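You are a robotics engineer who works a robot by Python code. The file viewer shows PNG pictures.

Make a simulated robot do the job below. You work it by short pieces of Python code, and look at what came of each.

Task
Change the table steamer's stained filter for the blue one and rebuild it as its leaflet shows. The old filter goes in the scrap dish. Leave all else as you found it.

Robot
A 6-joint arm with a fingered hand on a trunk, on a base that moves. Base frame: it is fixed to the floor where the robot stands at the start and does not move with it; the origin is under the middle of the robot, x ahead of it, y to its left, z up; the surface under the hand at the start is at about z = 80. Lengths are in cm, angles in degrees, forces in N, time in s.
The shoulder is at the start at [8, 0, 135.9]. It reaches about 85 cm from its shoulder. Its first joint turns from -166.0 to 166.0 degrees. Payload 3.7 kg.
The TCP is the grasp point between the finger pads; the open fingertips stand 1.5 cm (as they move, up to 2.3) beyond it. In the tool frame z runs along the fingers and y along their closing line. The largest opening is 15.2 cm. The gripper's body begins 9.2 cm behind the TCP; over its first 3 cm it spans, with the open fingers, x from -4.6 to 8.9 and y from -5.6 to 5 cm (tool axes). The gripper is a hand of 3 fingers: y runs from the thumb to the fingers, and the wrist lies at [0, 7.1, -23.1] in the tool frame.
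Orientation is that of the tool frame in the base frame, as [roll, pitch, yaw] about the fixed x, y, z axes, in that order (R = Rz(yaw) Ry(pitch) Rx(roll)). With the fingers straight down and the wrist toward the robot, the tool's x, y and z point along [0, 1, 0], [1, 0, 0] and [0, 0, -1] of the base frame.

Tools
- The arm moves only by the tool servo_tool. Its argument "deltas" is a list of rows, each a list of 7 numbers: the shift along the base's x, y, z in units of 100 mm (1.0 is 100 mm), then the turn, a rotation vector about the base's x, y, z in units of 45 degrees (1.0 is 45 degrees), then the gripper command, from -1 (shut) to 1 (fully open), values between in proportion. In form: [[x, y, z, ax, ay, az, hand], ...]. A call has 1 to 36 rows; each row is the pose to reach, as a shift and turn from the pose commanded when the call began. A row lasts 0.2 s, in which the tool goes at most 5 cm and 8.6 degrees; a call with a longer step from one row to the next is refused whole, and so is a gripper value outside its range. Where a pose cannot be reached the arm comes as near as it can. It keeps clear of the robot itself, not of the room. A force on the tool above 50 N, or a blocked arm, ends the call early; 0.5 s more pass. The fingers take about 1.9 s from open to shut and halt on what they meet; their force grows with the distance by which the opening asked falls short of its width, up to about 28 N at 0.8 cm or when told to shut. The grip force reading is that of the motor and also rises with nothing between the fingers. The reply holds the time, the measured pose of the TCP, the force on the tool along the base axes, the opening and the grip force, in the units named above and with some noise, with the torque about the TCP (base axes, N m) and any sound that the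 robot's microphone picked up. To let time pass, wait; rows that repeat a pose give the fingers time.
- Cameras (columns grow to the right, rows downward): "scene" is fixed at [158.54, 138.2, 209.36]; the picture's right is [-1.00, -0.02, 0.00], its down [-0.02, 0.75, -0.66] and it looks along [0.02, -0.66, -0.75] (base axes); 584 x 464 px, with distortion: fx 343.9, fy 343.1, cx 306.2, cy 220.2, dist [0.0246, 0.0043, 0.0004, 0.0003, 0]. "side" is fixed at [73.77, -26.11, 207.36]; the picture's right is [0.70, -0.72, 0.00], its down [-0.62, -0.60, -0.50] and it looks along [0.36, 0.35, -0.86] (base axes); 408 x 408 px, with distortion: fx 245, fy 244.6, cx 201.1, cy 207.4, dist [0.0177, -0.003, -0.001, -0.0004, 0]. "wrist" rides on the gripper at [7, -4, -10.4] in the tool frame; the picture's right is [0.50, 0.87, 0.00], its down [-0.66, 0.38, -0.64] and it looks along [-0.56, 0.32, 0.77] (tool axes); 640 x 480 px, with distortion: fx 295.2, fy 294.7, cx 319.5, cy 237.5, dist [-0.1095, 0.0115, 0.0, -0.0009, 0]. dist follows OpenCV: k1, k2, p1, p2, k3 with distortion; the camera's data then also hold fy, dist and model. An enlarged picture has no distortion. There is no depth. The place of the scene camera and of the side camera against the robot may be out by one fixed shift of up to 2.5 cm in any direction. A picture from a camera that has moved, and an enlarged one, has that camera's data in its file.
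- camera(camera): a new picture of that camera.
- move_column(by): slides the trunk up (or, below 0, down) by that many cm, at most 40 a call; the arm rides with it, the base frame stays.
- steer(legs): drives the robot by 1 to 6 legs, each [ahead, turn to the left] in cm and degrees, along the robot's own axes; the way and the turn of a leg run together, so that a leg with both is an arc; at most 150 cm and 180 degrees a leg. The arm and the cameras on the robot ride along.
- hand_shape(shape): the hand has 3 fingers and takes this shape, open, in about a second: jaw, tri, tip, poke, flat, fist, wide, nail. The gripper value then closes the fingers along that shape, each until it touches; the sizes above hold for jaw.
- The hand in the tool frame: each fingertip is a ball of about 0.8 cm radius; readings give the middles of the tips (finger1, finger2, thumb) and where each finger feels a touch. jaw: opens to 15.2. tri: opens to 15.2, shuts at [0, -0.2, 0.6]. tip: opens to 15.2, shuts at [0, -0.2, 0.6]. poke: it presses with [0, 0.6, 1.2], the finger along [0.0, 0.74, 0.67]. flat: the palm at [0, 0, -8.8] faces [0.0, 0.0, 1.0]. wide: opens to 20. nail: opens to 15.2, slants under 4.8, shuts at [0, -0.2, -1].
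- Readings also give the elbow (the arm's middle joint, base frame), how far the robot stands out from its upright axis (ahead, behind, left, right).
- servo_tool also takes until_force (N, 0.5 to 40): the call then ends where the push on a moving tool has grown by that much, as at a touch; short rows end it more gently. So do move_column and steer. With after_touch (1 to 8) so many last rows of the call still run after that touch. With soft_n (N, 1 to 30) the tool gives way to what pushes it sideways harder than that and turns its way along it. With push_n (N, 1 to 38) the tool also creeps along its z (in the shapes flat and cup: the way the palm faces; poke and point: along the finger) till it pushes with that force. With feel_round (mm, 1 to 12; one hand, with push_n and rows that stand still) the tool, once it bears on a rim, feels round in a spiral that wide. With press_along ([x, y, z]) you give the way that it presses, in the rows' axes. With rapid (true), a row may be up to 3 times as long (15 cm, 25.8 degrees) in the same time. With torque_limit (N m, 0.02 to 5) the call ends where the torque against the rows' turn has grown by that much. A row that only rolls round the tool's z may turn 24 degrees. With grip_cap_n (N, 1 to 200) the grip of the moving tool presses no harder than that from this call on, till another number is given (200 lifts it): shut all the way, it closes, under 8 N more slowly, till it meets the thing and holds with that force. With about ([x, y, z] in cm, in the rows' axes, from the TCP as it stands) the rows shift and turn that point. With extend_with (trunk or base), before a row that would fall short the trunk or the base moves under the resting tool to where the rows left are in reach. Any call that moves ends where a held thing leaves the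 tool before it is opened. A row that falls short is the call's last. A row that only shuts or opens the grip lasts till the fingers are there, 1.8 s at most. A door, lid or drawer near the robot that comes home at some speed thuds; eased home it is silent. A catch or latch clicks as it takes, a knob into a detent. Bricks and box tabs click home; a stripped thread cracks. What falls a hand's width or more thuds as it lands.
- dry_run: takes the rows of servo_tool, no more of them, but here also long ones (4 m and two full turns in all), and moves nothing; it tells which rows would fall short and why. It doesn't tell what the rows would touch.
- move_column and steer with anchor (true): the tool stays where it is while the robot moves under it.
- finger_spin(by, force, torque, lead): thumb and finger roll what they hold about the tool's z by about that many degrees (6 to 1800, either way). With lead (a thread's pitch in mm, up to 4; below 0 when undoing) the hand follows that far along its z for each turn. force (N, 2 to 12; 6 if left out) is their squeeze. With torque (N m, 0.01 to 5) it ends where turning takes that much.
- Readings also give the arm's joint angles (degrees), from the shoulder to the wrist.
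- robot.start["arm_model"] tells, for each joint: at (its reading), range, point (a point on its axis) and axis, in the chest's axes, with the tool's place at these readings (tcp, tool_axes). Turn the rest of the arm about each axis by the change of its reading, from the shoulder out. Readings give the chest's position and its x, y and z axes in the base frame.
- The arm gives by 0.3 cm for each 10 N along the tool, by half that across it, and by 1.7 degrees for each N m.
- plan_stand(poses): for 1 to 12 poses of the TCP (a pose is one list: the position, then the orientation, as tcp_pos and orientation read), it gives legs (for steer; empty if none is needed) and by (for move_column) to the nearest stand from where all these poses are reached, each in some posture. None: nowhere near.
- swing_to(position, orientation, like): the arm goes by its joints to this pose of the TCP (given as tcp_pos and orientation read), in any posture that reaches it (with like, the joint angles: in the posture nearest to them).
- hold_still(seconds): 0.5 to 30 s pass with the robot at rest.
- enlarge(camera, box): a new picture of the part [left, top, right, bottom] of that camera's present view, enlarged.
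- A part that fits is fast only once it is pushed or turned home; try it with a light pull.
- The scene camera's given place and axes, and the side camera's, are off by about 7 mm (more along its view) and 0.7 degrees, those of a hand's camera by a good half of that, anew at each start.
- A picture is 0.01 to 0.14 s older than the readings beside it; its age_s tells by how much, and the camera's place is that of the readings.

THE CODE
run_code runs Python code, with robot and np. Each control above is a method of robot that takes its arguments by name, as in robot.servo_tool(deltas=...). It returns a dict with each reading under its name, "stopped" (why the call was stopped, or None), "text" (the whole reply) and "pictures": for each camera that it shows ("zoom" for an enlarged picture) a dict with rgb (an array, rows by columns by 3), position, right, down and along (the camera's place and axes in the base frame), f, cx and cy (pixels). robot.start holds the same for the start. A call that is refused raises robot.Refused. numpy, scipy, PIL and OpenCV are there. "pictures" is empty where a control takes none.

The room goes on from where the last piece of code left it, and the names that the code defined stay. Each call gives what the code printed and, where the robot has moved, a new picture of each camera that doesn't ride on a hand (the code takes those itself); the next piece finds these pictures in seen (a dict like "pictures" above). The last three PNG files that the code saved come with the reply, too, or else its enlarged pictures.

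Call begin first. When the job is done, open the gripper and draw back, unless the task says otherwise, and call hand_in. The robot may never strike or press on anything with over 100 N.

Request:
begin()

```text
The code runs in /workdir/runs/start0.
clock: 0.0
tcp_pos: [53.89, 26.16, 98.72]
orientation: [179.8, 0.0, 90.0]
wrist_force: [0.4, 0.8, 0.3]
wrist_torque: [0.0, -0.01, -0.02]
grip_width: 15.21
grasp_force: 0.0
shape: jaw
fingertips: [[7.29, 4.23, 0.58], [-7.31, 4.25, 0.56], [0.0, -8.44, 0.67]]
joint angles: [-26.2, 74.3, 0.0, 5.3, 18.3, -115.2, 28.7]
elbow: [38.12, 14.84, 129.87]
trunk travel left (down, up): [-72.0, 12.0]
robot x, y, heading: [0.13, -0.04, -0.0]
stands out: [66.9, 26.8, 35.6, 30.4]
chest position: [-0.07, -0.03, 135.84]
chest axes: [[1.0, 0.0, 0.0], [0.0, 1.0, -0.0001], [0.0, 0.0001, 1.0]]
at 0 s; pictures: scene, side
```

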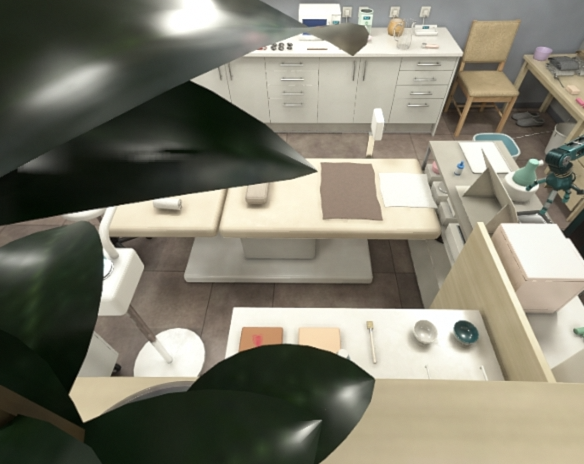

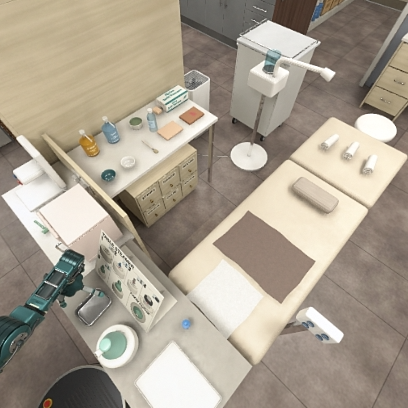

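```python
from PIL import Image
import cv2
def save(p,name,scale=1):
    im=Image.fromarray(p['rgb'])
    if scale!=1: im=im.resize((int(im.width*scale),int(im.height*scale)),Image.LANCZOS)
    im.save(name)
r=robot.camera(camera='wrist'); save(r['pictures']['wrist'],'w.png',1.5)
print({k:v for k,v in r['pictures']['wrist'].items() if k!='rgb'})
r=robot.enlarge(camera='side',box=[50,220,230,408]); save(r['pictures']['zoom'],'z1.png')
print(r['pictures']['zoom']['rgb'].shape)
r=robot.enlarge(camera='scene',box=[420,120,584,260]); save(r['pictures']['zoom'],'z2.png')
print(robot.start.keys()); print(robot.start['arm_model']); print(robot.start['text'])
```

```text
{'position': array([ 49.96,  32.97, 109.24]), 'right': array([0.8661, 0.4999, 0.0034]), 'down': array([ 0.3806, -0.6637,  0.644 ]), 'along': array([ 0.3242, -0.5565, -0.7651]), 'f': 295.2, 'cx': 319.5, 'cy': 237.5, 'fy': 294.7, 'dist': array([-0.1095,  0.0115,  0.    , -0.0009,  0.    ]), 'model': 'radial', 'age_s': 0.037}
(408, 408, 3)
dict_keys(['stopped', 'text', 'clock', 'tcp_pos', 'orientation', 'wrist_force', 'wrist_torque', 'grip_width', 'grasp_force', 'shape', 'fingertips', 'joint angles', 'elbow', 'trunk travel left (down, up)', 'robot x, y, heading', 'stands out', 'chest position', 'chest axes', 'pictures', 'arm_model'])
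{'at': [-26.24, 74.32, 0.0, 5.25, 18.31, -115.17, 28.73], 'range': [[-164.0, 164.0], [-66.0, 124.0], [0.0, 0.0], [2.0, 147.0], [-164.0, 164.0], [-115.0, 55.0], [-172.0, 172.0]], 'point': [[7.99, -0.01, 9.83], [7.99, -0.01, 0.01], [16.84, 4.35, -2.76], [38.32, 14.93, -5.84], [45.14, 18.29, -10.8], [60.84, 26.03, -14.02], [56.35, 26.04, -19.4]], 'axis': [[0.0, 0.0001, -1.0], [0.4421, -0.897, -0.0001], [0.0, 0.0, 0.0], [0.4421, -0.897, -0.0001], [0.8822, 0.4348, -0.1809], [0.3687, -0.8767, -0.309], [-0.6403, 0.0014, -0.7681]], 'slides': [False, False, False, False, False, False, False], 'tcp': [53.84, 26.07, -37.1], 'tool_axes': [[0.0005, 1.0, 0.0014], [1.0, -0.0005, 0.0033], [0.0033, 0.0014, -1.0]]}
clock: 0.0
tcp_pos: [53.89, 26.16, 98.72]
orientation: [179.8, 0.0, 90.0]
wrist_force: [0.4, 0.8, 0.3]
wrist_torque: [0.0, -0.01, -0.02]
grip_width: 15.21
grasp_force: 0.0
shape: jaw
fingertips: [[7.29, 4.23, 0.58], [-7.31, 4.25, 0.56], [0.0, -8.44, 0.67]]
joint angles: [-26.2, 74.3, 0.0, 5.3, 18.3, -115.2, 28.7]
elbow: [38.12, 14.84, 129.87]
trunk travel left (down, up): [-72.0, 12.0]
robot x, y, heading: [0.13, -0.04, -0.0]
stands out: [66.9, 26.8, 35.6, 30.4]
chest position: [-0.07, -0.03, 135.84]
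chest axes: [[1.0, 0.0, 0.0], [0.0, 1.0, -0.0001], [0.0, 0.0001, 1.0]]
at 0 s; pictures: w.png, z1.png, z2.png
```

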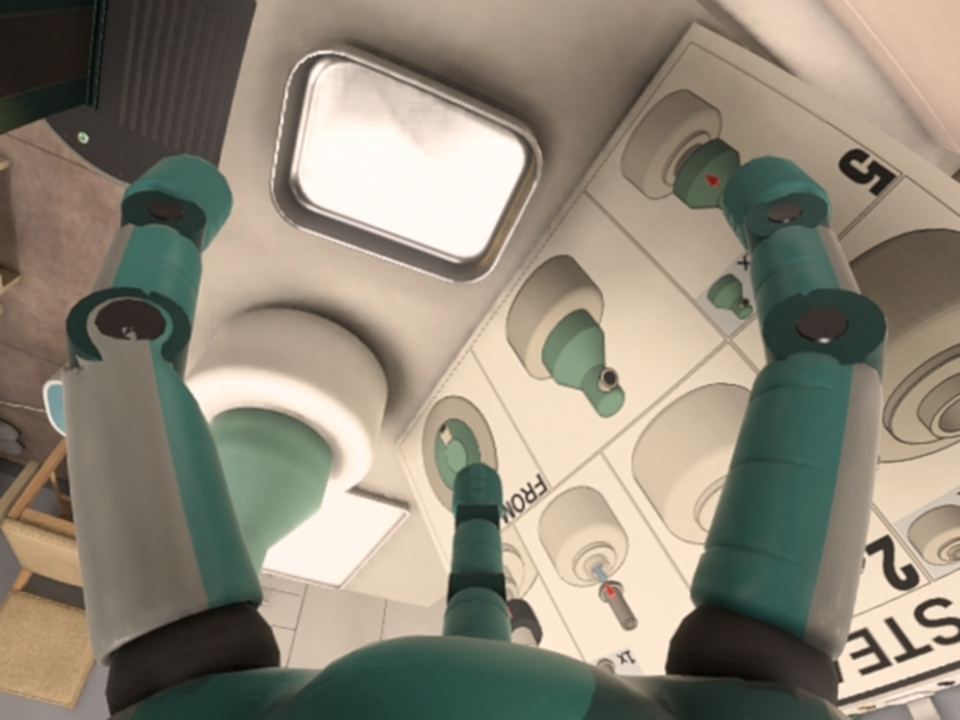

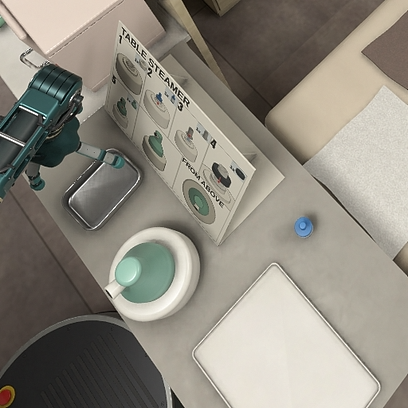

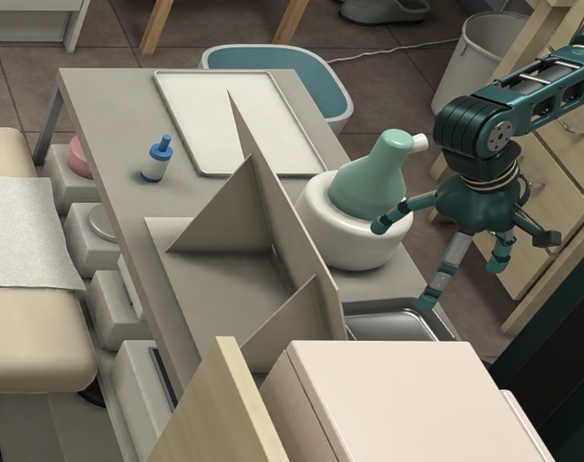

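```python
r=robot.enlarge(camera='side',box=[92,228,172,308]); save(r['pictures']['zoom'],'z1.png',2.4)
r=robot.enlarge(camera='side',box=[105,270,173,338]); save(r['pictures']['zoom'],'z2.png',2.4)
r=robot.enlarge(camera='side',box=[85,310,153,378]); save(r['pictures']['zoom'],'z3.png',2)
```

```text
at 0 s; pictures: z1.png, z2.png, z3.png
```

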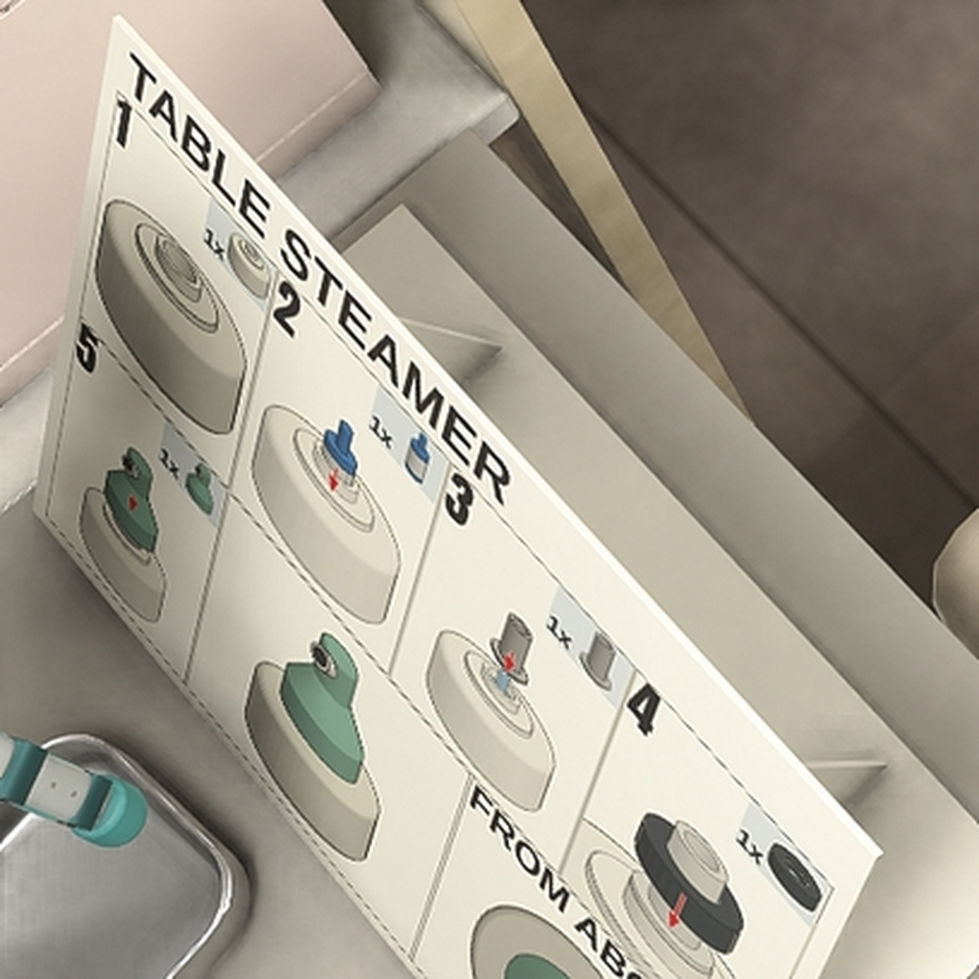

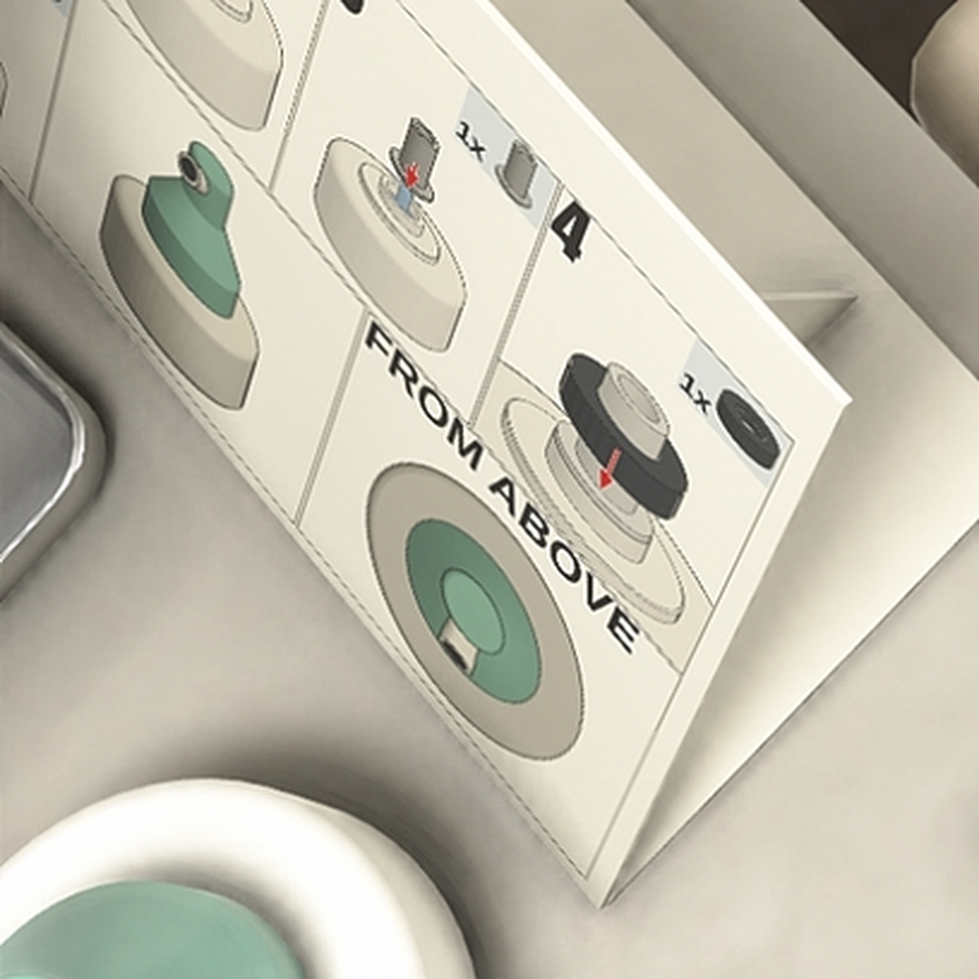

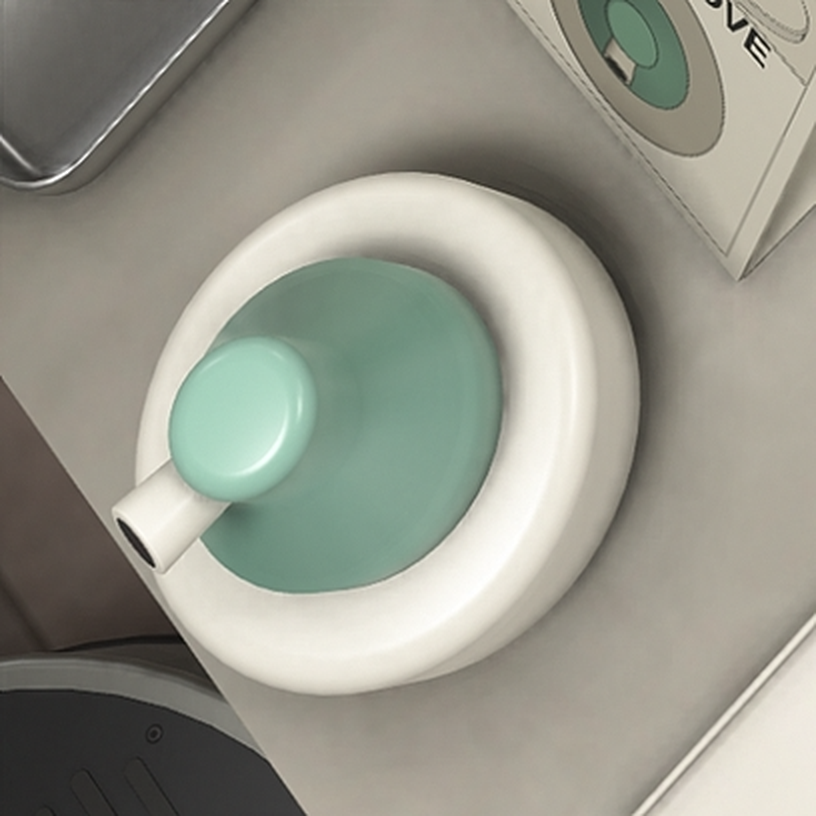

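```python
from scipy.spatial.transform import Rotation as Rot
def Kof(p):
    return np.array([[p['f'],0,p['cx']],[0,p.get('fy',p['f']),p['cy']],[0,0,1.]]), np.array(p.get('dist',np.zeros(5)),float)
def Rof(p): return np.array([p['right'],p['down'],p['along']],float)
def ray(p,u,v):
    K,d=Kof(p)
    x=cv2.undistortPointsIter(np.array([[[u,v]]],float),K,d,None,None,(3,100,1e-9))[0,0]
    w=Rof(p).T@np.array([x[0],x[1],1.]); return np.array(p['position'],float),w/np.linalg.norm(w)
def onz(p,u,v,z):
    o,w=ray(p,u,v); return o+w*(z-o[2])/w[2]
def proj(p,P):
    P=np.atleast_2d(np.array(P,float)); K,d=Kof(p)
    Q=(P-np.array(p['position']))@Rof(p).T
    return cv2.projectPoints(Q,np.zeros(3),np.zeros(3),K,d)[0][:,0]
def tri(obs):
    A=np.zeros((3,3));b=np.zeros(3);rs=[]
    for p,u,v in obs:
        o,w=ray(p,u,v);M=np.eye(3)-np.outer(w,w);A+=M;b+=M@o;rs.append((o,M))
    X=np.linalg.solve(A,b); return X,[round(float(np.linalg.norm(M@(X-o))),2) for o,M in rs]
np.set_printoptions(precision=2,suppress=True)
zs=robot.enlarge(camera='side',box=[50,220,230,408])['pictures']['zoom']
zc=robot.enlarge(camera='scene',box=[420,120,584,260])['pictures']['zoom']
w0=robot.camera(camera='wrist')['pictures']['wrist']
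print({k:v for k,v in zs.items() if k!='rgb'})
print('hood top',tri([(zs,127,270),(zc,396,137)]))
print('spout',tri([(zs,107,292),(zc,426,143)]))
print('blue top',tri([(zs,302,226),(zc,166,138)]))
print('leaflet top R',tri([(zs,256,168),(zc,229,90)]))
print('leaflet top L',tri([(zs,119,20),(zc,338,292)]))
print('tray corner',tri([(zs,275,263),(zc,192,176)]))
for n,uv in dict(leafBR=(219,246),leafBL=(103,108),dish=(103,188),trayA=(275,263),trayB=(192,353),trayC=(381,386),blue=(304,229),tblE=(265,120),tblE2=(407,262),tblF=(115,307),tblF2=(0,150)).items():
    print(n,onz(zs,*uv,80))
print('leafBR w',onz(w0,400/1.5,440/1.5,80),'BL',onz(w0,695/1.5,22/1.5,80), 'dish',onz(w0,410/1.5,165/1.5,80))
```

```text
{'position': array([ 73.77, -26.11, 207.36]), 'right': array([ 0.7 , -0.72,  0.  ]), 'down': array([-0.62, -0.6 , -0.5 ]), 'along': array([ 0.36,  0.35, -0.86]), 'f': 535.6, 'cx': 336.3, 'cy': -27.8, 'age_s': 0.04}
hood top (array([ 50.1 ,   1.14, 100.96]), [0.31, 0.31])
spout (array([45.38,  1.18, 99.95]), [0.12, 0.12])
blue top (array([ 76.1 , -14.19,  87.93]), [0.02, 0.02])
leaflet top R (array([ 76.24,  -3.06, 106.08]), [0.32, 0.32])
leaflet top L (array([ 75.94,  39.01, 106.64]), [0.21, 0.21])
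tray corner (array([ 67.94, -14.61,  79.2 ]), [0.62, 0.62])
leafBR [61.29 -3.55 80.  ]
leafBL [60.75 39.26 80.  ]
dish [50.62 23.91 80.  ]
trayA [ 67.43 -14.4   80.  ]
trayB [ 45.74 -14.21  80.  ]
trayC [ 67.58 -43.98  80.  ]
blue [ 76.13 -14.12  80.  ]
tblE [85.92  9.31 80.  ]
tblE2 [ 86.82 -34.05  80.  ]
tblF [39.63  2.96 80.  ]
tblF2 [38.69 47.93 80.  ]
leafBR w [60.91 -2.2  80.  ] BL [60.59 39.05 80.  ] dish [50.43 23.44 80.  ]
at 0 s; pictures: 008_zoom.png, 009_zoom.png
```

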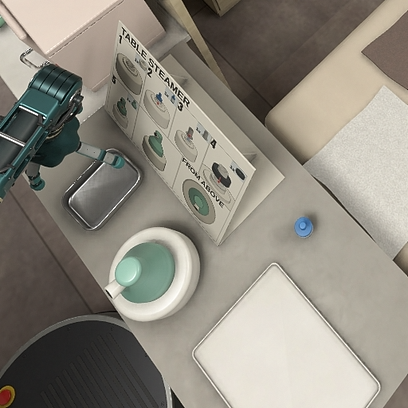

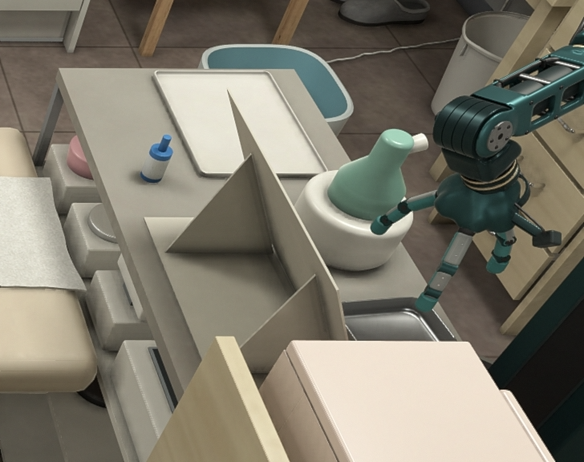

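```python
BL=np.array([60.75,39.26,80]);BR=np.array([61.29,-3.55,80]);TL=np.array([75.94,39.01,106.64])
def rect(p,O,ex,ey,W,H,s):
    xs,ys=np.meshgrid(np.arange(int(W*s))/s,np.arange(int(H*s))/s)
    P=O+xs[...,None]*ex+ys[...,None]*ey
    K,d=Kof(p);Q=(P.reshape(-1,3)-p['position'])@Rof(p).T
    x=Q[:,0]/Q[:,2];y=Q[:,1]/Q[:,2];r2=x*x+y*y;k=1+d[0]*r2+d[1]*r2*r2
    u=(K[0,0]*(x*k+2*d[2]*x*y+d[3]*(r2+2*x*x))+K[0,2]).reshape(xs.shape).astype(np.float32);v=(K[1,1]*(y*k+d[2]*(r2+2*y*y)+2*d[3]*x*y)+K[1,2]).reshape(xs.shape).astype(np.float32)
    img=cv2.remap(p['rgb'],u,v,cv2.INTER_CUBIC)
    m=(u>2)&(v>2)&(u<p['rgb'].shape[1]-3)&(v<p['rgb'].shape[0]-3)
    return img,m
ex=(BR-BL)/np.linalg.norm(BR-BL);ey=(BL-TL)/np.linalg.norm(BL-TL)
out=None
for box in [[90,226,158,294],[90,255,158,323],[108,268,176,336]]:
    z=robot.enlarge(camera='side',box=box)['pictures']['zoom']
    im,m=rect(z,TL-ex-ey,ex,ey,45,33,32)
    if out is None: out=im
    else: out[m]=im[m]
Image.fromarray(out).save('leaf.png')
```

```text
at 0 s; pictures: leaf.png
```

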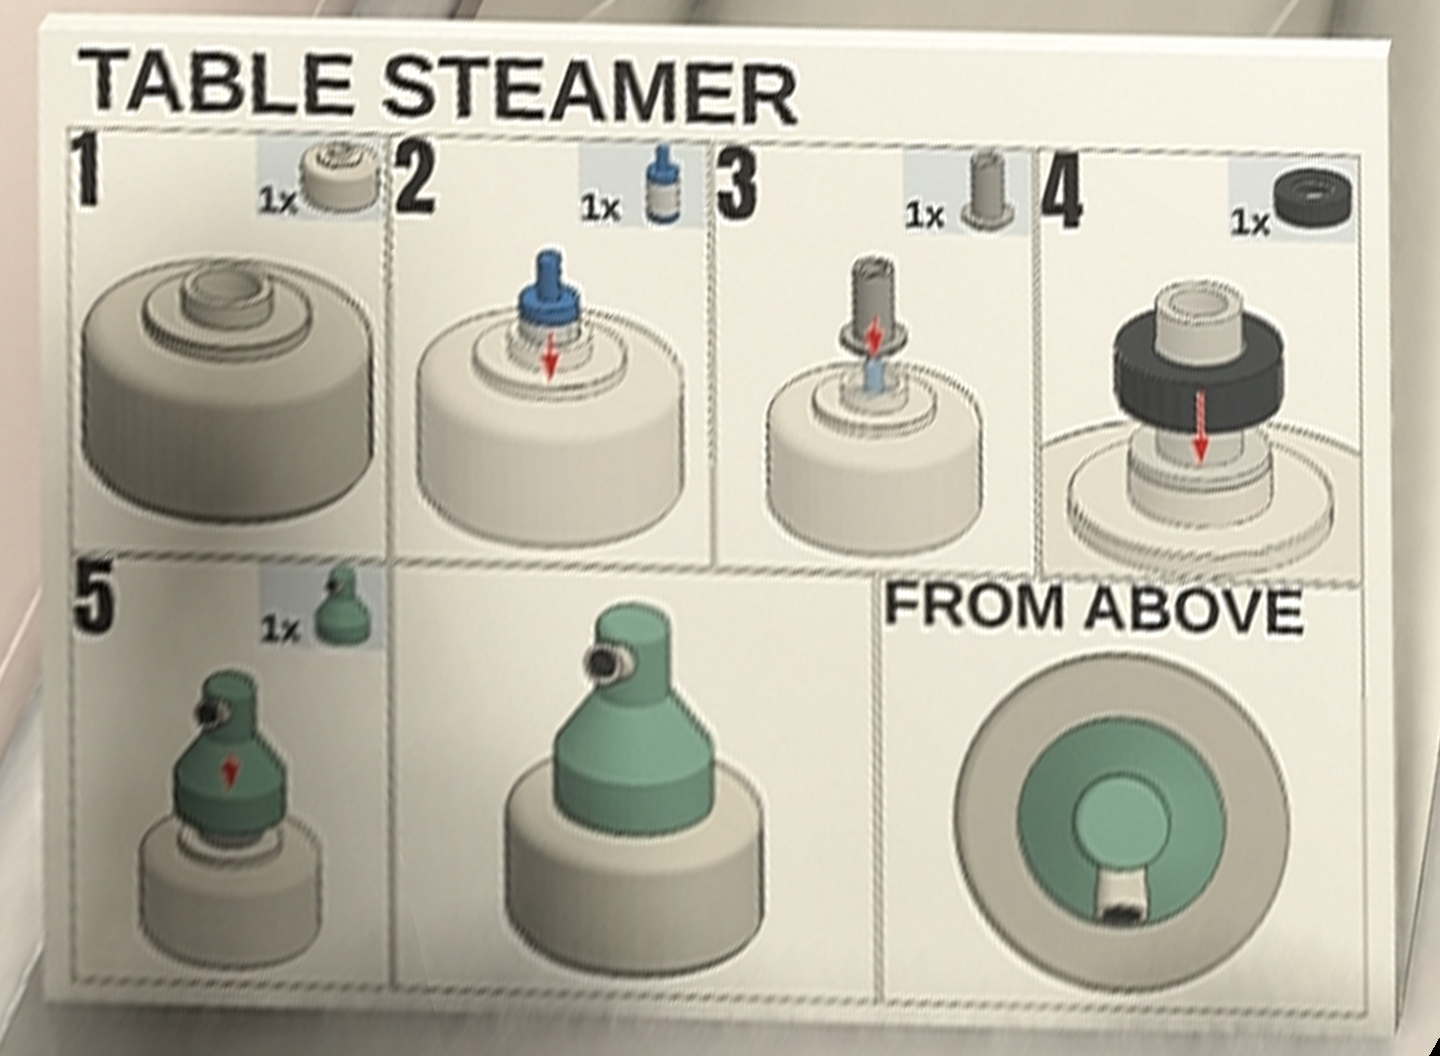

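```python
from scipy.optimize import least_squares
AM=robot.start['arm_model']
q0=np.array(AM['at']);PT=np.array(AM['point']);AX=np.array(AM['axis']);RG=np.array(AM['range'])
T0=np.eye(4);T0[:3,:3]=np.array(AM['tool_axes']).T;T0[:3,3]=AM['tcp']
def fk(q):
    T=np.eye(4)
    for i in range(7):
        if i==2: continue
        R=Rot.from_rotvec(AX[i]/np.linalg.norm(AX[i])*np.radians(q[i]-q0[i])).as_matrix()
        M=np.eye(4);M[:3,:3]=R;M[:3,3]=PT[i]-R@PT[i];T=T@M
    return T@T0
IDX=[0,1,3,4,5,6]
def Rdown(yaw): return Rot.from_euler('xyz',[180,0,yaw],degrees=True).as_matrix()
def ik(P,R,chest,qi):
    def f(x):
        q=np.zeros(7);q[IDX]=x;T=fk(q)
        return np.r_[T[:3,3]+chest-P,20*Rot.from_matrix(T[:3,:3]@R.T).as_rotvec()]
    s=least_squares(f,np.clip(np.array(qi)[IDX],RG[IDX,0]+.01,RG[IDX,1]-.01),bounds=(RG[IDX,0],RG[IDX,1]),max_nfev=60)
    q=np.zeros(7);q[IDX]=s.x;return q,np.linalg.norm(s.fun)
for cz in [135.84,147,125]:
  for z in [92,112]:
    print('chest',cz,'z',z)
    q=q0.copy()
    for yaw in range(90,-271,-30):
        q,e=ik(np.array([50.3,1.1,z]),Rdown(yaw),np.array([0,0,cz]),q)
        print(' ',yaw,q.round(0),round(e,2))
```

```text
chest 135.84 z 92
  90 [  -1.   66.    0.    2.    1. -115.    1.] 4.6
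  60 [   3.   66.    0.    2.   18. -115.   28.] 4.89
  30 [   6.   66.    0.    2.   32. -107.   52.] 6.31
  0 [  9.  65.   0.   2.  40. -95.  76.] 8.37
  -30 [  9.  65.   0.   2.  41. -80. 100.] 10.7
  -60 [  5.  65.   0.   2.  29. -65. 134.] 12.71
  -90 [  1.  66.   0.   2.   7. -58. 172.] 13.65
  -120 [ 10.  64.   0.   2.  18. -55. 172.] 17.09
  -150 [ 19.  59.   0.   2.  33. -48. 172.] 22.84
  -180 [ 24.  47.   0.   2.  59. -31. 172.] 28.59
  -210 [  4.  55.   0.   2. 159.  55. 110.] 20.74
  -240 [  3.  51.   0.   2. 164.  55. 143.] 23.71
  -270 [ -0.  49.   0.   2. 164.  55. 172.] 25.89
chest 135.84 z 112
  90 [  -2.   81.    0.    2.    1. -115.    3.] 16.35
  60 [  -1.   83.    0.    2.   23. -115.   50.] 14.2
  30 [   3.   84.    0.    2.   36. -115.   75.] 11.38
  0 [   7.   86.    0.    2.   42. -115.   93.] 11.49
  -30 [   7.   86.    0.    2.   38. -102.  118.] 13.75
  -60 [  4.  87.   0.   2.  23. -90. 147.] 15.55
  -90 [  1.  88.   0.   2.   6. -85. 172.] 16.47
  -120 [  7.  87.   0.   2.  10. -84. 172.] 20.5
  -150 [ 13.  86.   0.   2.  14. -82. 172.] 27.3
  -180 [ 22.  81.   0.   2.  25. -78. 172.] 35.18
  -210 [ 33.  64.   0.   2.  58. -61. 172.] 42.84
  -240 [  6.  68.   0.   2. 164.  55. 122.] 36.42
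  -270 [ -1.  63.   0.   2. 164.  55. 172.] 38.83
chest 147 z 92
  90 [  -1.   56.    0.    2.    1. -101.    1.] 1.03
  60 [  3.  56.   0.   2.  17. -98.  23.] 1.53
  30 [  7.  55.   0.   2.  31. -91.  45.] 2.86
  0 [  9.  54.   0.   2.  42. -79.  65.] 4.81
  -30 [  9.  53.   0.   2.  46. -65.  88.] 7.06
  -60 [  6.  53.   0.   2.  37. -47. 121.] 9.06
  -90 [  1.  54.   0.   2.   8. -36. 172.] 9.97
  -120 [  9.  51.   0.   2.  23. -31. 172.] 13.15
  -150 [ 15.  44.   0.   2.  44. -16. 172.] 18.04
  -180 [ -3.  50.   0.   2. 143.  55. 107.] 9.91
  -210 [  1.  48.   0.   2. 153.  55. 127.] 13.19
  -240 [  1.  45.   0.   2. 164.  55. 152.] 15.79
  -270 [ -0.  43.   0.   2. 164.  55. 172.] 18.37
chest 147 z 112
  90 [  -1.   72.    0.    2.    1. -115.    2.] 9.78
  60 [   1.   73.    0.    2.   20. -115.   37.] 8.74
  30 [   6.   74.    0.    2.   34. -115.   60.] 8.26
  0 [   8.   74.    0.    2.   41. -105.   83.] 10.29
  -30 [  8.  74.   0.   2.  39. -91. 109.] 12.61
  -60 [  5.  75.   0.   2.  25. -77. 141.] 14.55
  -90 [  2.  75.   0.   2.   7. -71. 172.] 15.48
  -120 [  9.  74.   0.   2.  15. -69. 172.] 19.17
  -150 [ 17.  70.   0.   2.  26. -65. 172.] 25.44
  -180 [ 26.  61.   0.   2.  45. -55. 172.] 32.27
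  -210 [  7.  62.   0.   2. 163.  55.  99.] 26.33
  -240 [  5.  58.   0.   2. 164.  55. 134.] 29.71
  -270 [ -0.  55.   0.   2. 164.  55. 172.] 31.88
chest 125 z 92
  90 [  -1.   73.    0.    2.    1. -115.    2.] 11.01
  60 [   1.   74.    0.    2.   20. -115.   39.] 9.77
  30 [   5.   76.    0.    2.   34. -115.   63.] 8.77
  0 [   8.   76.    0.    2.   41. -107.   85.] 10.61
  -30 [  8.  76.   0.   2.  39. -93. 111.] 12.92
  -60 [  4.  77.   0.   2.  25. -80. 142.] 14.84
  -90 [  2.  78.   0.   2.   7. -74. 172.] 15.76
  -120 [  9.  76.   0.   2.  14. -72. 172.] 19.52
  -150 [ 17.  73.   0.   2.  24. -68. 172.] 25.9
  -180 [ 26.  65.   0.   2.  42. -60. 172.] 32.94
  -210 [ 21.  45.   0.   2.  92. -21. 172.] 38.79
  -240 [  5.  59.   0.   2. 164.  55. 131.] 30.99
  -270 [ -0.  56.   0.   2. 164.  55. 172.] 33.19
chest 125 z 112
  90 [  -2.   91.    0.    2.    2. -115.    6.] 21.52
  60 [  -2.   94.    0.    2.   28. -115.   63.] 18.18
  30 [   2.   96.    0.    2.   39. -115.   87.] 13.83
  0 [   5.   98.    0.    2.   43. -115.  105.] 11.76
  -30 [   6.   99.    0.    2.   38. -109.  126.] 13.29
  -60 [  3. 100.   0.   2.  22. -99. 152.] 14.94
  -90 [  1. 101.   0.   2.   5. -96. 172.] 15.87
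  -120 [  4. 101.   0.   2.   3. -95. 172.] 20.23
  -150 [  7. 101.   0.   2.  -2. -97. 172.] 27.31
  -180 [ -24.   56.    0.  127.  -98. -115.  172.] 15.45
  -210 [ -22.   61.    0.  132. -120. -115.  172.] 20.12
  -240 [ -14.   70.    0.  145. -150. -115.  172.] 23.82
  -270 [  -1.   73.    0.  147. -164. -115.  172.] 25.89
at 0 s; pictures: none, as the robot has not moved
```

```python
rng=np.random.default_rng(0)
def iks(P,R,chest,n=12):
    sols=[]
    for k in range(n):
        qi=rng.uniform(RG[:,0],RG[:,1]+1e-9);qi[0]=rng.uniform(-30,30);qi[1]=rng.uniform(0,90);qi[3]=rng.uniform(40,120)
        q,e=ik(np.array(P,float),R,np.array(chest,float),qi)
        if e<0.05 and not any(np.abs(q-s).max()<2 for s in sols): sols.append(q)
    return sols
for cz in [135.84,120]:
  for z in [92,112]:
    print('chest',cz,'z',z)
    for yaw in range(90,-271,-45):
        print(' ',yaw,[list(s.round(0).astype(int)[IDX].tolist()) for s in iks([50.3,1.1,z],Rdown(yaw),[0,0,cz],8)])
```

```text
chest 135.84 z 92
  90 []
  45 []
  0 [[8, 25, 91, 45, -115, 102]]
  -45 [[6, 17, 105, 30, -93, 139]]
  -90 []
  -135 [[-9, 18, 104, -32, -95, -136]]
  -180 []
  -225 []
  -270 []
chest 135.84 z 112
  90 []
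  45 []
  0 []
  -45 []
  -90 []
  -135 []
  -180 []
  -225 []
  -270 []
chest 120 z 92
  90 []
  45 []
  0 []
  -45 []
  -90 []
  -135 []
  -180 []
  -225 []
  -270 []
chest 120 z 112
  90 []
  45 []
  0 []
  -45 []
  -90 []
  -135 []
  -180 []
  -225 []
  -270 []
at 0 s; pictures: none, as the robot has not moved
```

```python
def margin(q): return np.min(np.minimum(q-RG[:,0],RG[:,1]-q)[IDX])
def ikb(P,R,chest,seeds):
    best=None
    for qi in seeds:
        q,e=ik(np.array(P,float),R,np.array(chest,float),qi)
        if e<0.05 and (best is None or margin(q)>margin(best)): best=q
    return best
S=[np.array([8,25,0,80,40,-100,100.]),np.array([-8,25,0,80,-30,-95,-130.]),np.array([0,40,0,50,0,-100,0.])]
import time;t=time.time()
for yaw in [90,30,-30,-60,-120]:
    print('yaw',yaw)
    for dz in [-30,-38,-46,-54,-62]:
        row=[]
        for x in [42,50,58,66,72]:
            q=ikb([x,0,dz],Rdown(yaw),[0,0,0],[S[2]] if yaw==90 else [S[0]] if yaw>-90 else [S[1]])
            row.append('  --' if q is None else '%4d'%margin(q))
        print(dz,*row)
print(time.time()-t)
```

```text
yaw 90
-30   --   --   --   --   --
-38   --   --   --   --   --
-46   --   --   --   --   --
-54   --   --   --   --   --
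-62   --   --   --   --   --
yaw 30
-30   --   --   --   --   --
-38   --   --   --   --   --
-46   --   --    0   --   --
-54   --    0   --   --   --
-62    7   22   --   --   --
yaw -30
-30   --   --    3   16   --
-38   --    5   13   27   --
-46   12   17   25   35   --
-54   25   30   39   --   --
-62   39   45   --   --   --
yaw -60
-30   --    1   11   19   24
-38    9   15   19   23   30
-46   22   22   24   29   --
-54   29   29   31   20   --
-62   38   38   40   --   --
yaw -120
-30   --    1   11   19   24
-38    9   15   19   23   30
-46   22   22   24   29   --
-54   29   29   31   20   --
-62   38   38   40   --   --
4.788165807723999
at 0 s; pictures: none, as the robot has not moved
```

```python
def show(r):
    print({k:r.get(k) for k in ['stopped','clock','tcp_pos','orientation','wrist_force','wrist_torque','grip_width','grasp_force','joint angles']})
r=robot.move_column(by=11.5);print(r['text'])
ch=np.array(r['chest position']);qa=np.array(r['joint angles'])
qb=ikb([52,12,114],Rdown(-60),ch,[S[0]]);print(qb)
for s in np.linspace(0,1,11):
    T=fk(qa+(qb-qa)*s);print((T[:3,3]+ch),T[:3,2])
```

```text
clock: 2.0
tcp_pos: [53.82, 26.1, 110.15]
orientation: [179.8, 0.0, 90.0]
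wrist_force: [-0.3, 0.7, -0.1]
wrist_torque: [0.03, -0.02, 0.02]
grip_width: 15.21
grasp_force: 0.0
shape: jaw
fingertips: [[7.29, 4.23, 0.58], [-7.31, 4.25, 0.56], [0.0, -8.44, 0.67]]
joint angles: [-26.2, 74.1, 0.0, 5.4, 18.3, -115.2, 28.8]
elbow: [38.41, 15.01, 141.21]
trunk travel left (down, up): [-83.5, 0.5]
robot x, y, heading: [0.13, -0.04, -0.0]
stands out: [66.9, 26.8, 35.6, 30.4]
chest position: [0.12, 0.02, 147.37]
chest axes: [[1.0, 0.0, -0.0001], [0.0, 1.0, -0.0001], [0.0001, 0.0001, 1.0]]
[ -12.63   28.52    0.    112.06   11.3  -101.67  168.84]
[ 53.91  26.01 110.12] [ 0. -0. -1.]
[ 57.23  23.73 109.56] [ 0.1  -0.11 -0.99]
[ 59.55  21.28 109.5 ] [ 0.16 -0.22 -0.96]
[ 60.85  18.82 109.76] [ 0.18 -0.32 -0.93]
[ 61.17  16.53 110.17] [ 0.16 -0.39 -0.91]
[ 60.64  14.57 110.63] [ 0.12 -0.42 -0.9 ]
[ 59.46  13.07 111.08] [ 0.06 -0.42 -0.91]
[ 57.82  12.07 111.54] [ 0.01 -0.37 -0.93]
[ 55.94  11.61 112.09] [-0.03 -0.28 -0.96]
[ 53.97  11.62 112.86] [-0.03 -0.15 -0.99]
[ 52.  12. 114.] [ 0. -0. -1.]
at 2 s; pictures: scene, side
```

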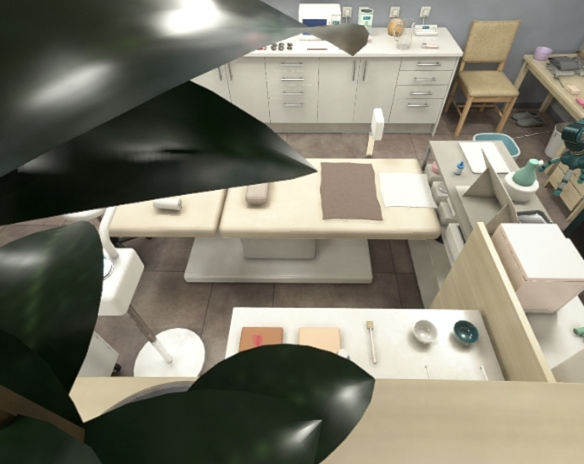

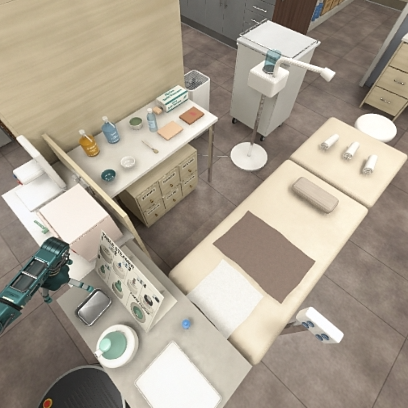

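```python
qb=ikb([52,10,114],Rdown(-55),ch,[S[0]]);print(qb)
r=robot.swing_to(position=[52,10,114],orientation=[180,0,-55],like=qb.tolist());print(r['text'])
W=[]
def wr(name='w.png',scale=1.5):
    r=robot.camera(camera='wrist');p=r['pictures']['wrist'];p['r']={k:v for k,v in r.items() if k not in('pictures',)};W.append(p)
    if name: save(p,name,scale)
    return p
p=wr();print(p['r'].keys())
```

```text
[  -8.87   28.35    0.    112.42   16.91 -103.2   163.37]
clock: 5.6
tcp_pos: [51.9, 9.97, 114.0]
orientation: [-179.9, 0.2, -54.9]
wrist_force: [-1.5, 0.2, -0.7]
wrist_torque: [0.01, 0.0, -0.03]
grip_width: 15.21
grasp_force: 0.0
shape: jaw
fingertips: [[7.29, 4.23, 0.58], [-7.31, 4.25, 0.56], [0.0, -8.44, 0.67]]
joint angles: [-8.7, 28.2, 0.0, 112.1, 17.2, -102.7, 163.3]
elbow: [26.78, 2.84, 119.1]
trunk travel left (down, up): [-83.5, 0.5]
robot x, y, heading: [0.13, -0.04, -0.0]
stands out: [62.1, 26.8, 30.4, 30.4]
chest position: [0.09, 0.03, 147.45]
chest axes: [[1.0, 0.0, -0.0002], [0.0, 1.0, -0.0001], [0.0002, 0.0001, 1.0]]
dict_keys(['stopped', 'text', 'taken'])
at 6 s; pictures: scene, side, w.png
```

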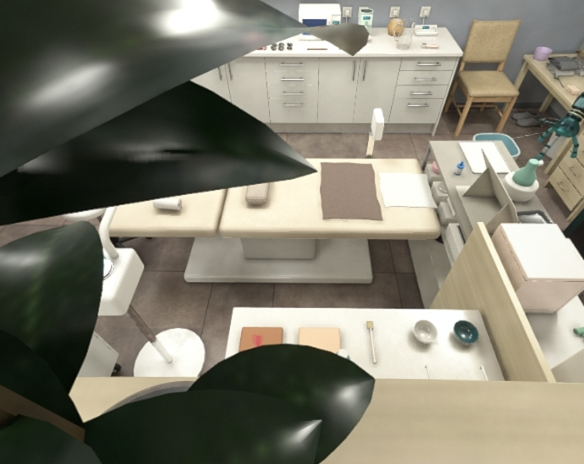

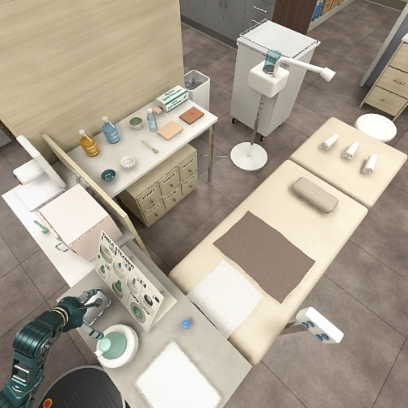

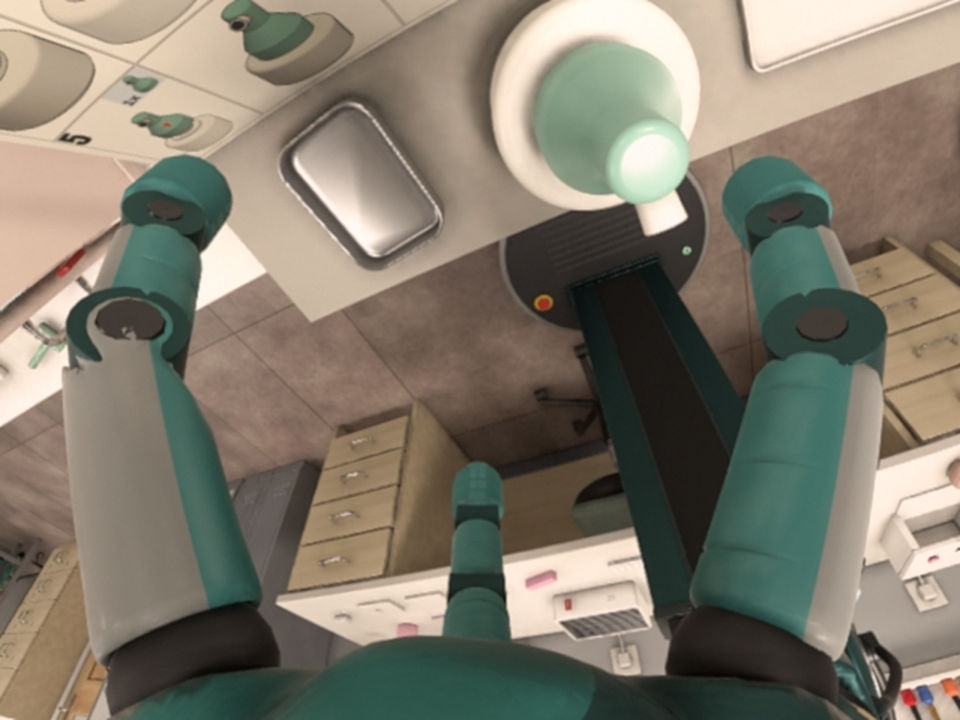

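```python
ST={'r':r,'g':1.0}
def pose():
    r=ST['r'];return np.array(r['tcp_pos'],float),Rot.from_euler('xyz',r['orientation'],degrees=True).as_matrix()
def upd(r,pr=True):
    ST['r']=r
    if pr:
        print('t',r['clock'],'P',r['tcp_pos'],'O',r['orientation'],'F',r['wrist_force'],'M',r['wrist_torque'],'w',r['grip_width'],'gf',r['grasp_force'],'q',[round(a) for a in r['joint angles']],'STOP' if r['stopped'] else '',r['stopped'] or '')
        known=('clock','tcp_pos','orientation','wrist_force','wrist_torque','grip_width','grasp_force','shape','fingertips','joint angles','elbow','trunk travel','robot x','stands out','chest')
        for l in r['text'].split('\n'):
            if not l.startswith(known): print('   |',l)
    return r
def servo(rows,pr=True,**k):
    r=robot.servo_tool(deltas=[[float(x) for x in row] for row in rows],**k);ST['g']=rows[-1][6];return upd(r,pr)
def mkrows(dP,rv,g,step,astep,hold):
    n=int(max(1,np.ceil(np.linalg.norm(dP)/step),np.ceil(np.linalg.norm(rv)/astep)));n=min(n,36-hold)
    rows=[[*(dP*(i/n)/10),*(rv*(i/n)/45),g] for i in range(1,n+1)]
    return rows+[rows[-1]]*hold
def go(P=None,R=None,g=None,step=2.0,astep=5,hold=1,pr=True,**k):
    P0,R0=pose()
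    dP=np.zeros(3) if P is None else np.array(P,float)-P0
    if R is None: rv=np.zeros(3)
    else:
        if np.isscalar(R): R=Rdown(R)
        rv=np.degrees(Rot.from_matrix(R@R0.T).as_rotvec())
    return servo(mkrows(dP,rv,ST['g'] if g is None else g,step,astep,hold),pr,**k)
def rel(d=(0,0,0),rz=0,g=None,step=2.0,astep=5,hold=1,pr=True,**k):
    return servo(mkrows(np.array(d,float),np.array([0,0,rz],float),ST['g'] if g is None else g,step,astep,hold),pr,**k)
def still(s=0.6,pr=True): return upd(robot.hold_still(seconds=s),pr)
def wr(name='w.png',scale=1.5):
    p=robot.camera(camera='wrist')['pictures']['wrist'];p['pose']=pose();W.append(p)
    if name: save(p,name,scale)
    return p
W[0]['pose']=pose()
go([51,1,112],-65);wr('w1.png')
go([55,-7,108],-70);wr('w2.png')
go([52,-3,106],-35);wr('w3.png')
```

```text
t 7.2 P [51.21, 1.11, 111.94] O [-179.9, -0.2, -64.8] F [-0.3, 0.3, 0.7] M [0.01, 0.01, 0.01] w 15.21 gf 0.1 q [3, 24, 0, 115, 18, -102, 161]  
   | joints allow a turn about the tool's z of: [10.0, -40.0]
t 8.9 P [54.93, -7.01, 107.96] O [179.8, 0.0, -70.2] F [0.3, -0.4, 0.1] M [0.02, 0.01, 0.04] w 15.21 gf 0.1 q [13, 26, 0, 100, 20, -91, 154]  
   | joints allow a turn about the tool's z of: [20.0, -60.0]
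t 10.8 P [51.87, -3.04, 106.12] O [179.7, -0.2, -35.2] F [-0.1, 0.0, 0.1] M [0.0, 0.03, 0.0] w 15.21 gf 0.0 q [12, 24, 0, 100, 37, -102, 128]  
   | joints allow a turn about the tool's z of: [50.0, -20.0]
at 11 s; pictures: scene, side, w1.png, w2.png, w3.png
```

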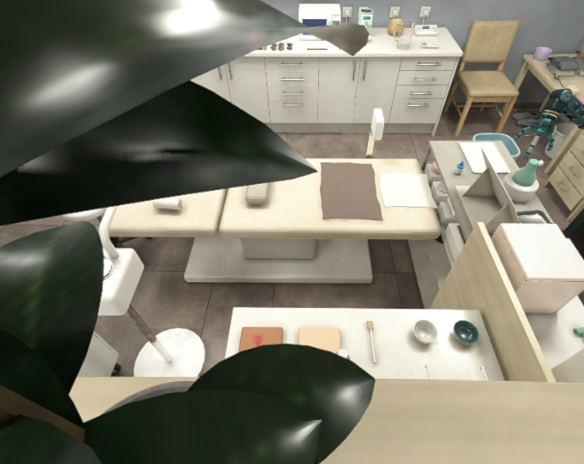

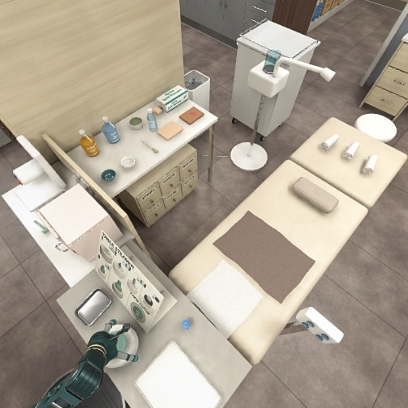

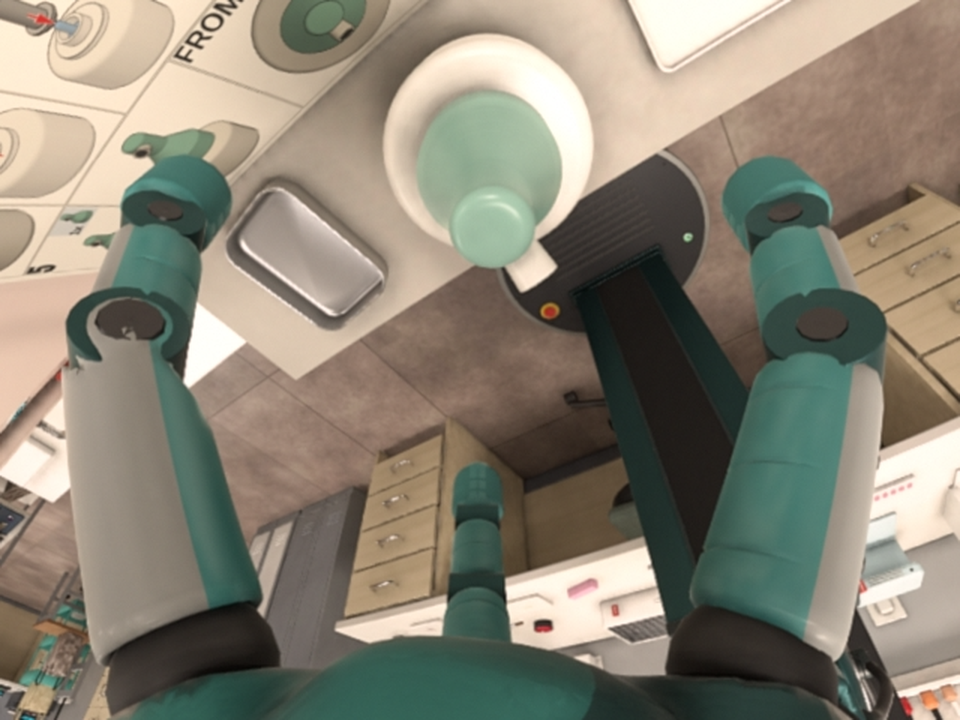

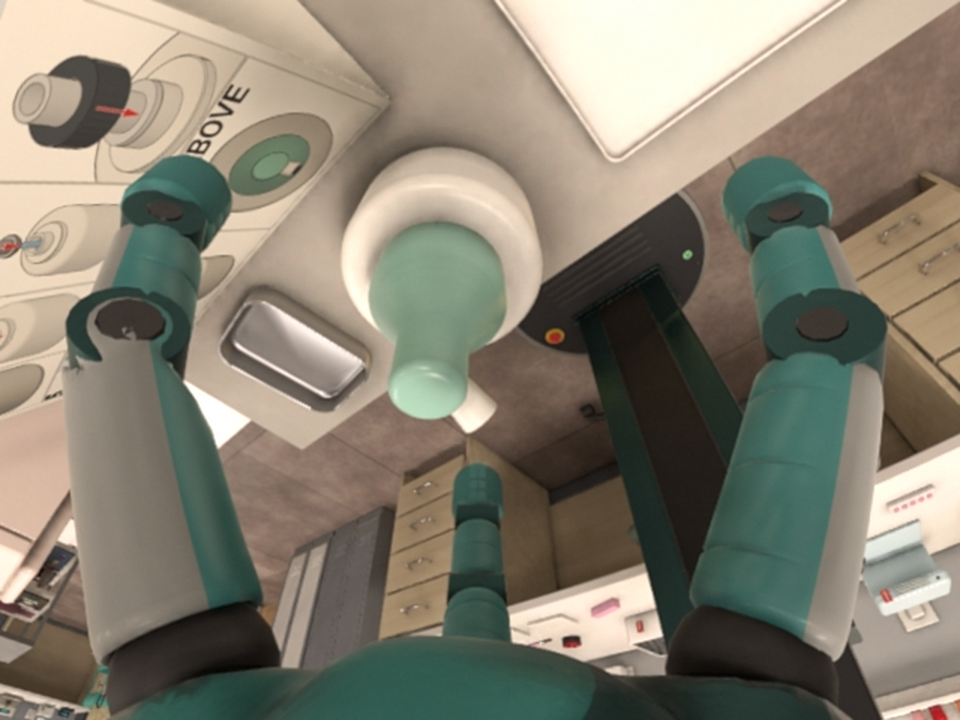

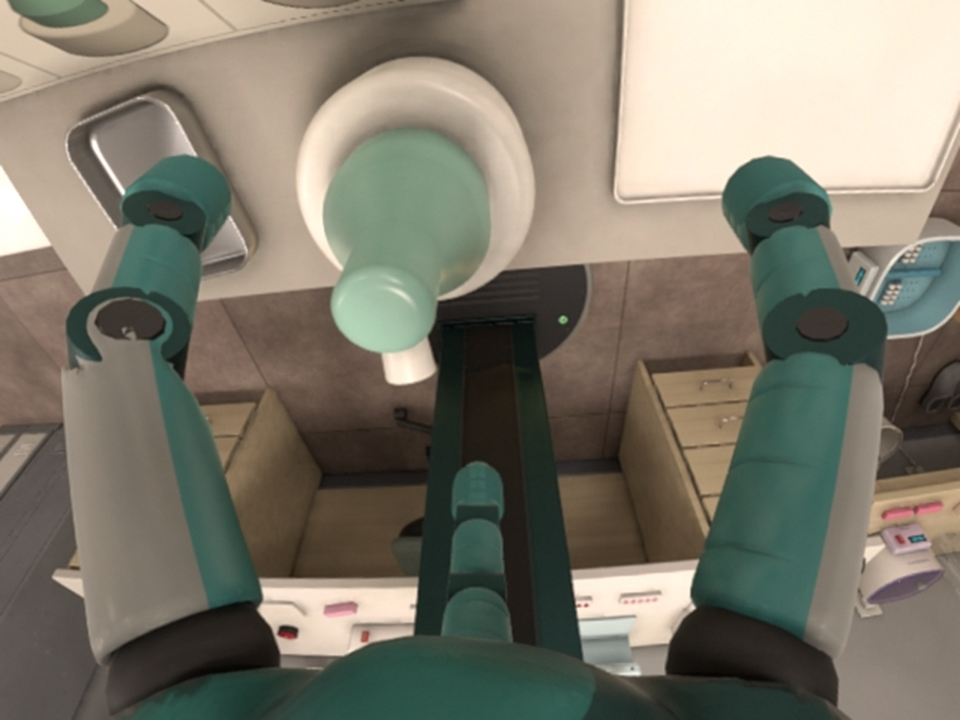

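```python
def handmask():
    m=np.full((480,640),255,np.uint8)
    for poly in [[(30,480),(35,200),(75,100),(130,95),(165,130),(140,250),(190,410),(290,410),(295,300),(342,300),(345,410),(440,410),(490,240),(475,110),(520,95),(565,125),(600,220),(585,400),(570,480)]]:
        cv2.fillPoly(m,[np.array(poly,np.int32)],0)
    return m
HM=handmask()
P0_,R0_=W[1]['pose']
print(R0_.T@(W[1]['position']-P0_), Rof(W[1])@R0_)
# edge based circle fitting
def circ(c,rad,n=120):
    a=np.linspace(0,2*np.pi,n,endpoint=False);return np.c_[c[0]+rad*np.cos(a),c[1]+rad*np.sin(a),np.full(n,c[2])]
def overlay(p,circs,name,box=None,s=3):
    im=p['rgb'];
    if box is None: box=[0,0,im.shape[1],im.shape[0]]
    im=cv2.resize(np.ascontiguousarray(im[box[1]:box[3],box[0]:box[2]]),None,fx=s,fy=s,interpolation=cv2.INTER_CUBIC)
    for c,rad in circs:
        uv=(proj(p,circ(c,rad,60))-box[:2]+.5)*s-.5
        for u,v in uv: cv2.circle(im,(int(round(u)),int(round(v))),1,(255,0,0),-1)
    if name: Image.fromarray(im).save(name)
    return im
print(tri([(W[0],648/1.5,158/1.5),(W[1],492/1.5,228/1.5),(W[2],428/1.5,390/1.5),(W[3],384/1.5,310/1.5)]))
print('spout end',tri([(W[0],666/1.5,226/1.5),(W[1],539/1.5,279/1.5),(W[2],481/1.5,419/1.5),(W[3],411/1.5,378/1.5)]))
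print('tray corner',tri([(W[0],759/1.5,71/1.5),(W[1],666/1.5,72/1.5),(W[2],616/1.5,162/1.5),(W[3],617/1.5,202/1.5)]))
print('table corner',tri([(W[0],311/1.5,322/1.5),(W[1],296/1.5,379/1.5),(W[2],303/1.5,448/1.5)]))
print('leaf corner',tri([(w0,399/1.5,444/1.5),(W[2],389/1.5,100/1.5)]))
```

```text
[  7.24  -4.1  -10.32] [[ 0.5   0.87 -0.  ]
 [-0.66  0.38 -0.64]
 [-0.56  0.32  0.76]]
(array([ 49.71,   1.2 , 100.37]), [0.06, 0.02, 0.07, 0.01])
spout end (array([45.25,  0.91, 99.82]), [0.05, 0.1, 0.06, 0.11])
tray corner (array([ 45.96, -14.24,  81.18]), [0.06, 0.03, 0.08, 0.13])
table corner (array([39.02, 39.76, 78.89]), [0.12, 0.11, 0.02])
leaf corner (array([61.13, -3.15, 79.77]), [0.03, 0.03])
at 11 s; pictures: none, as the robot has not moved
```

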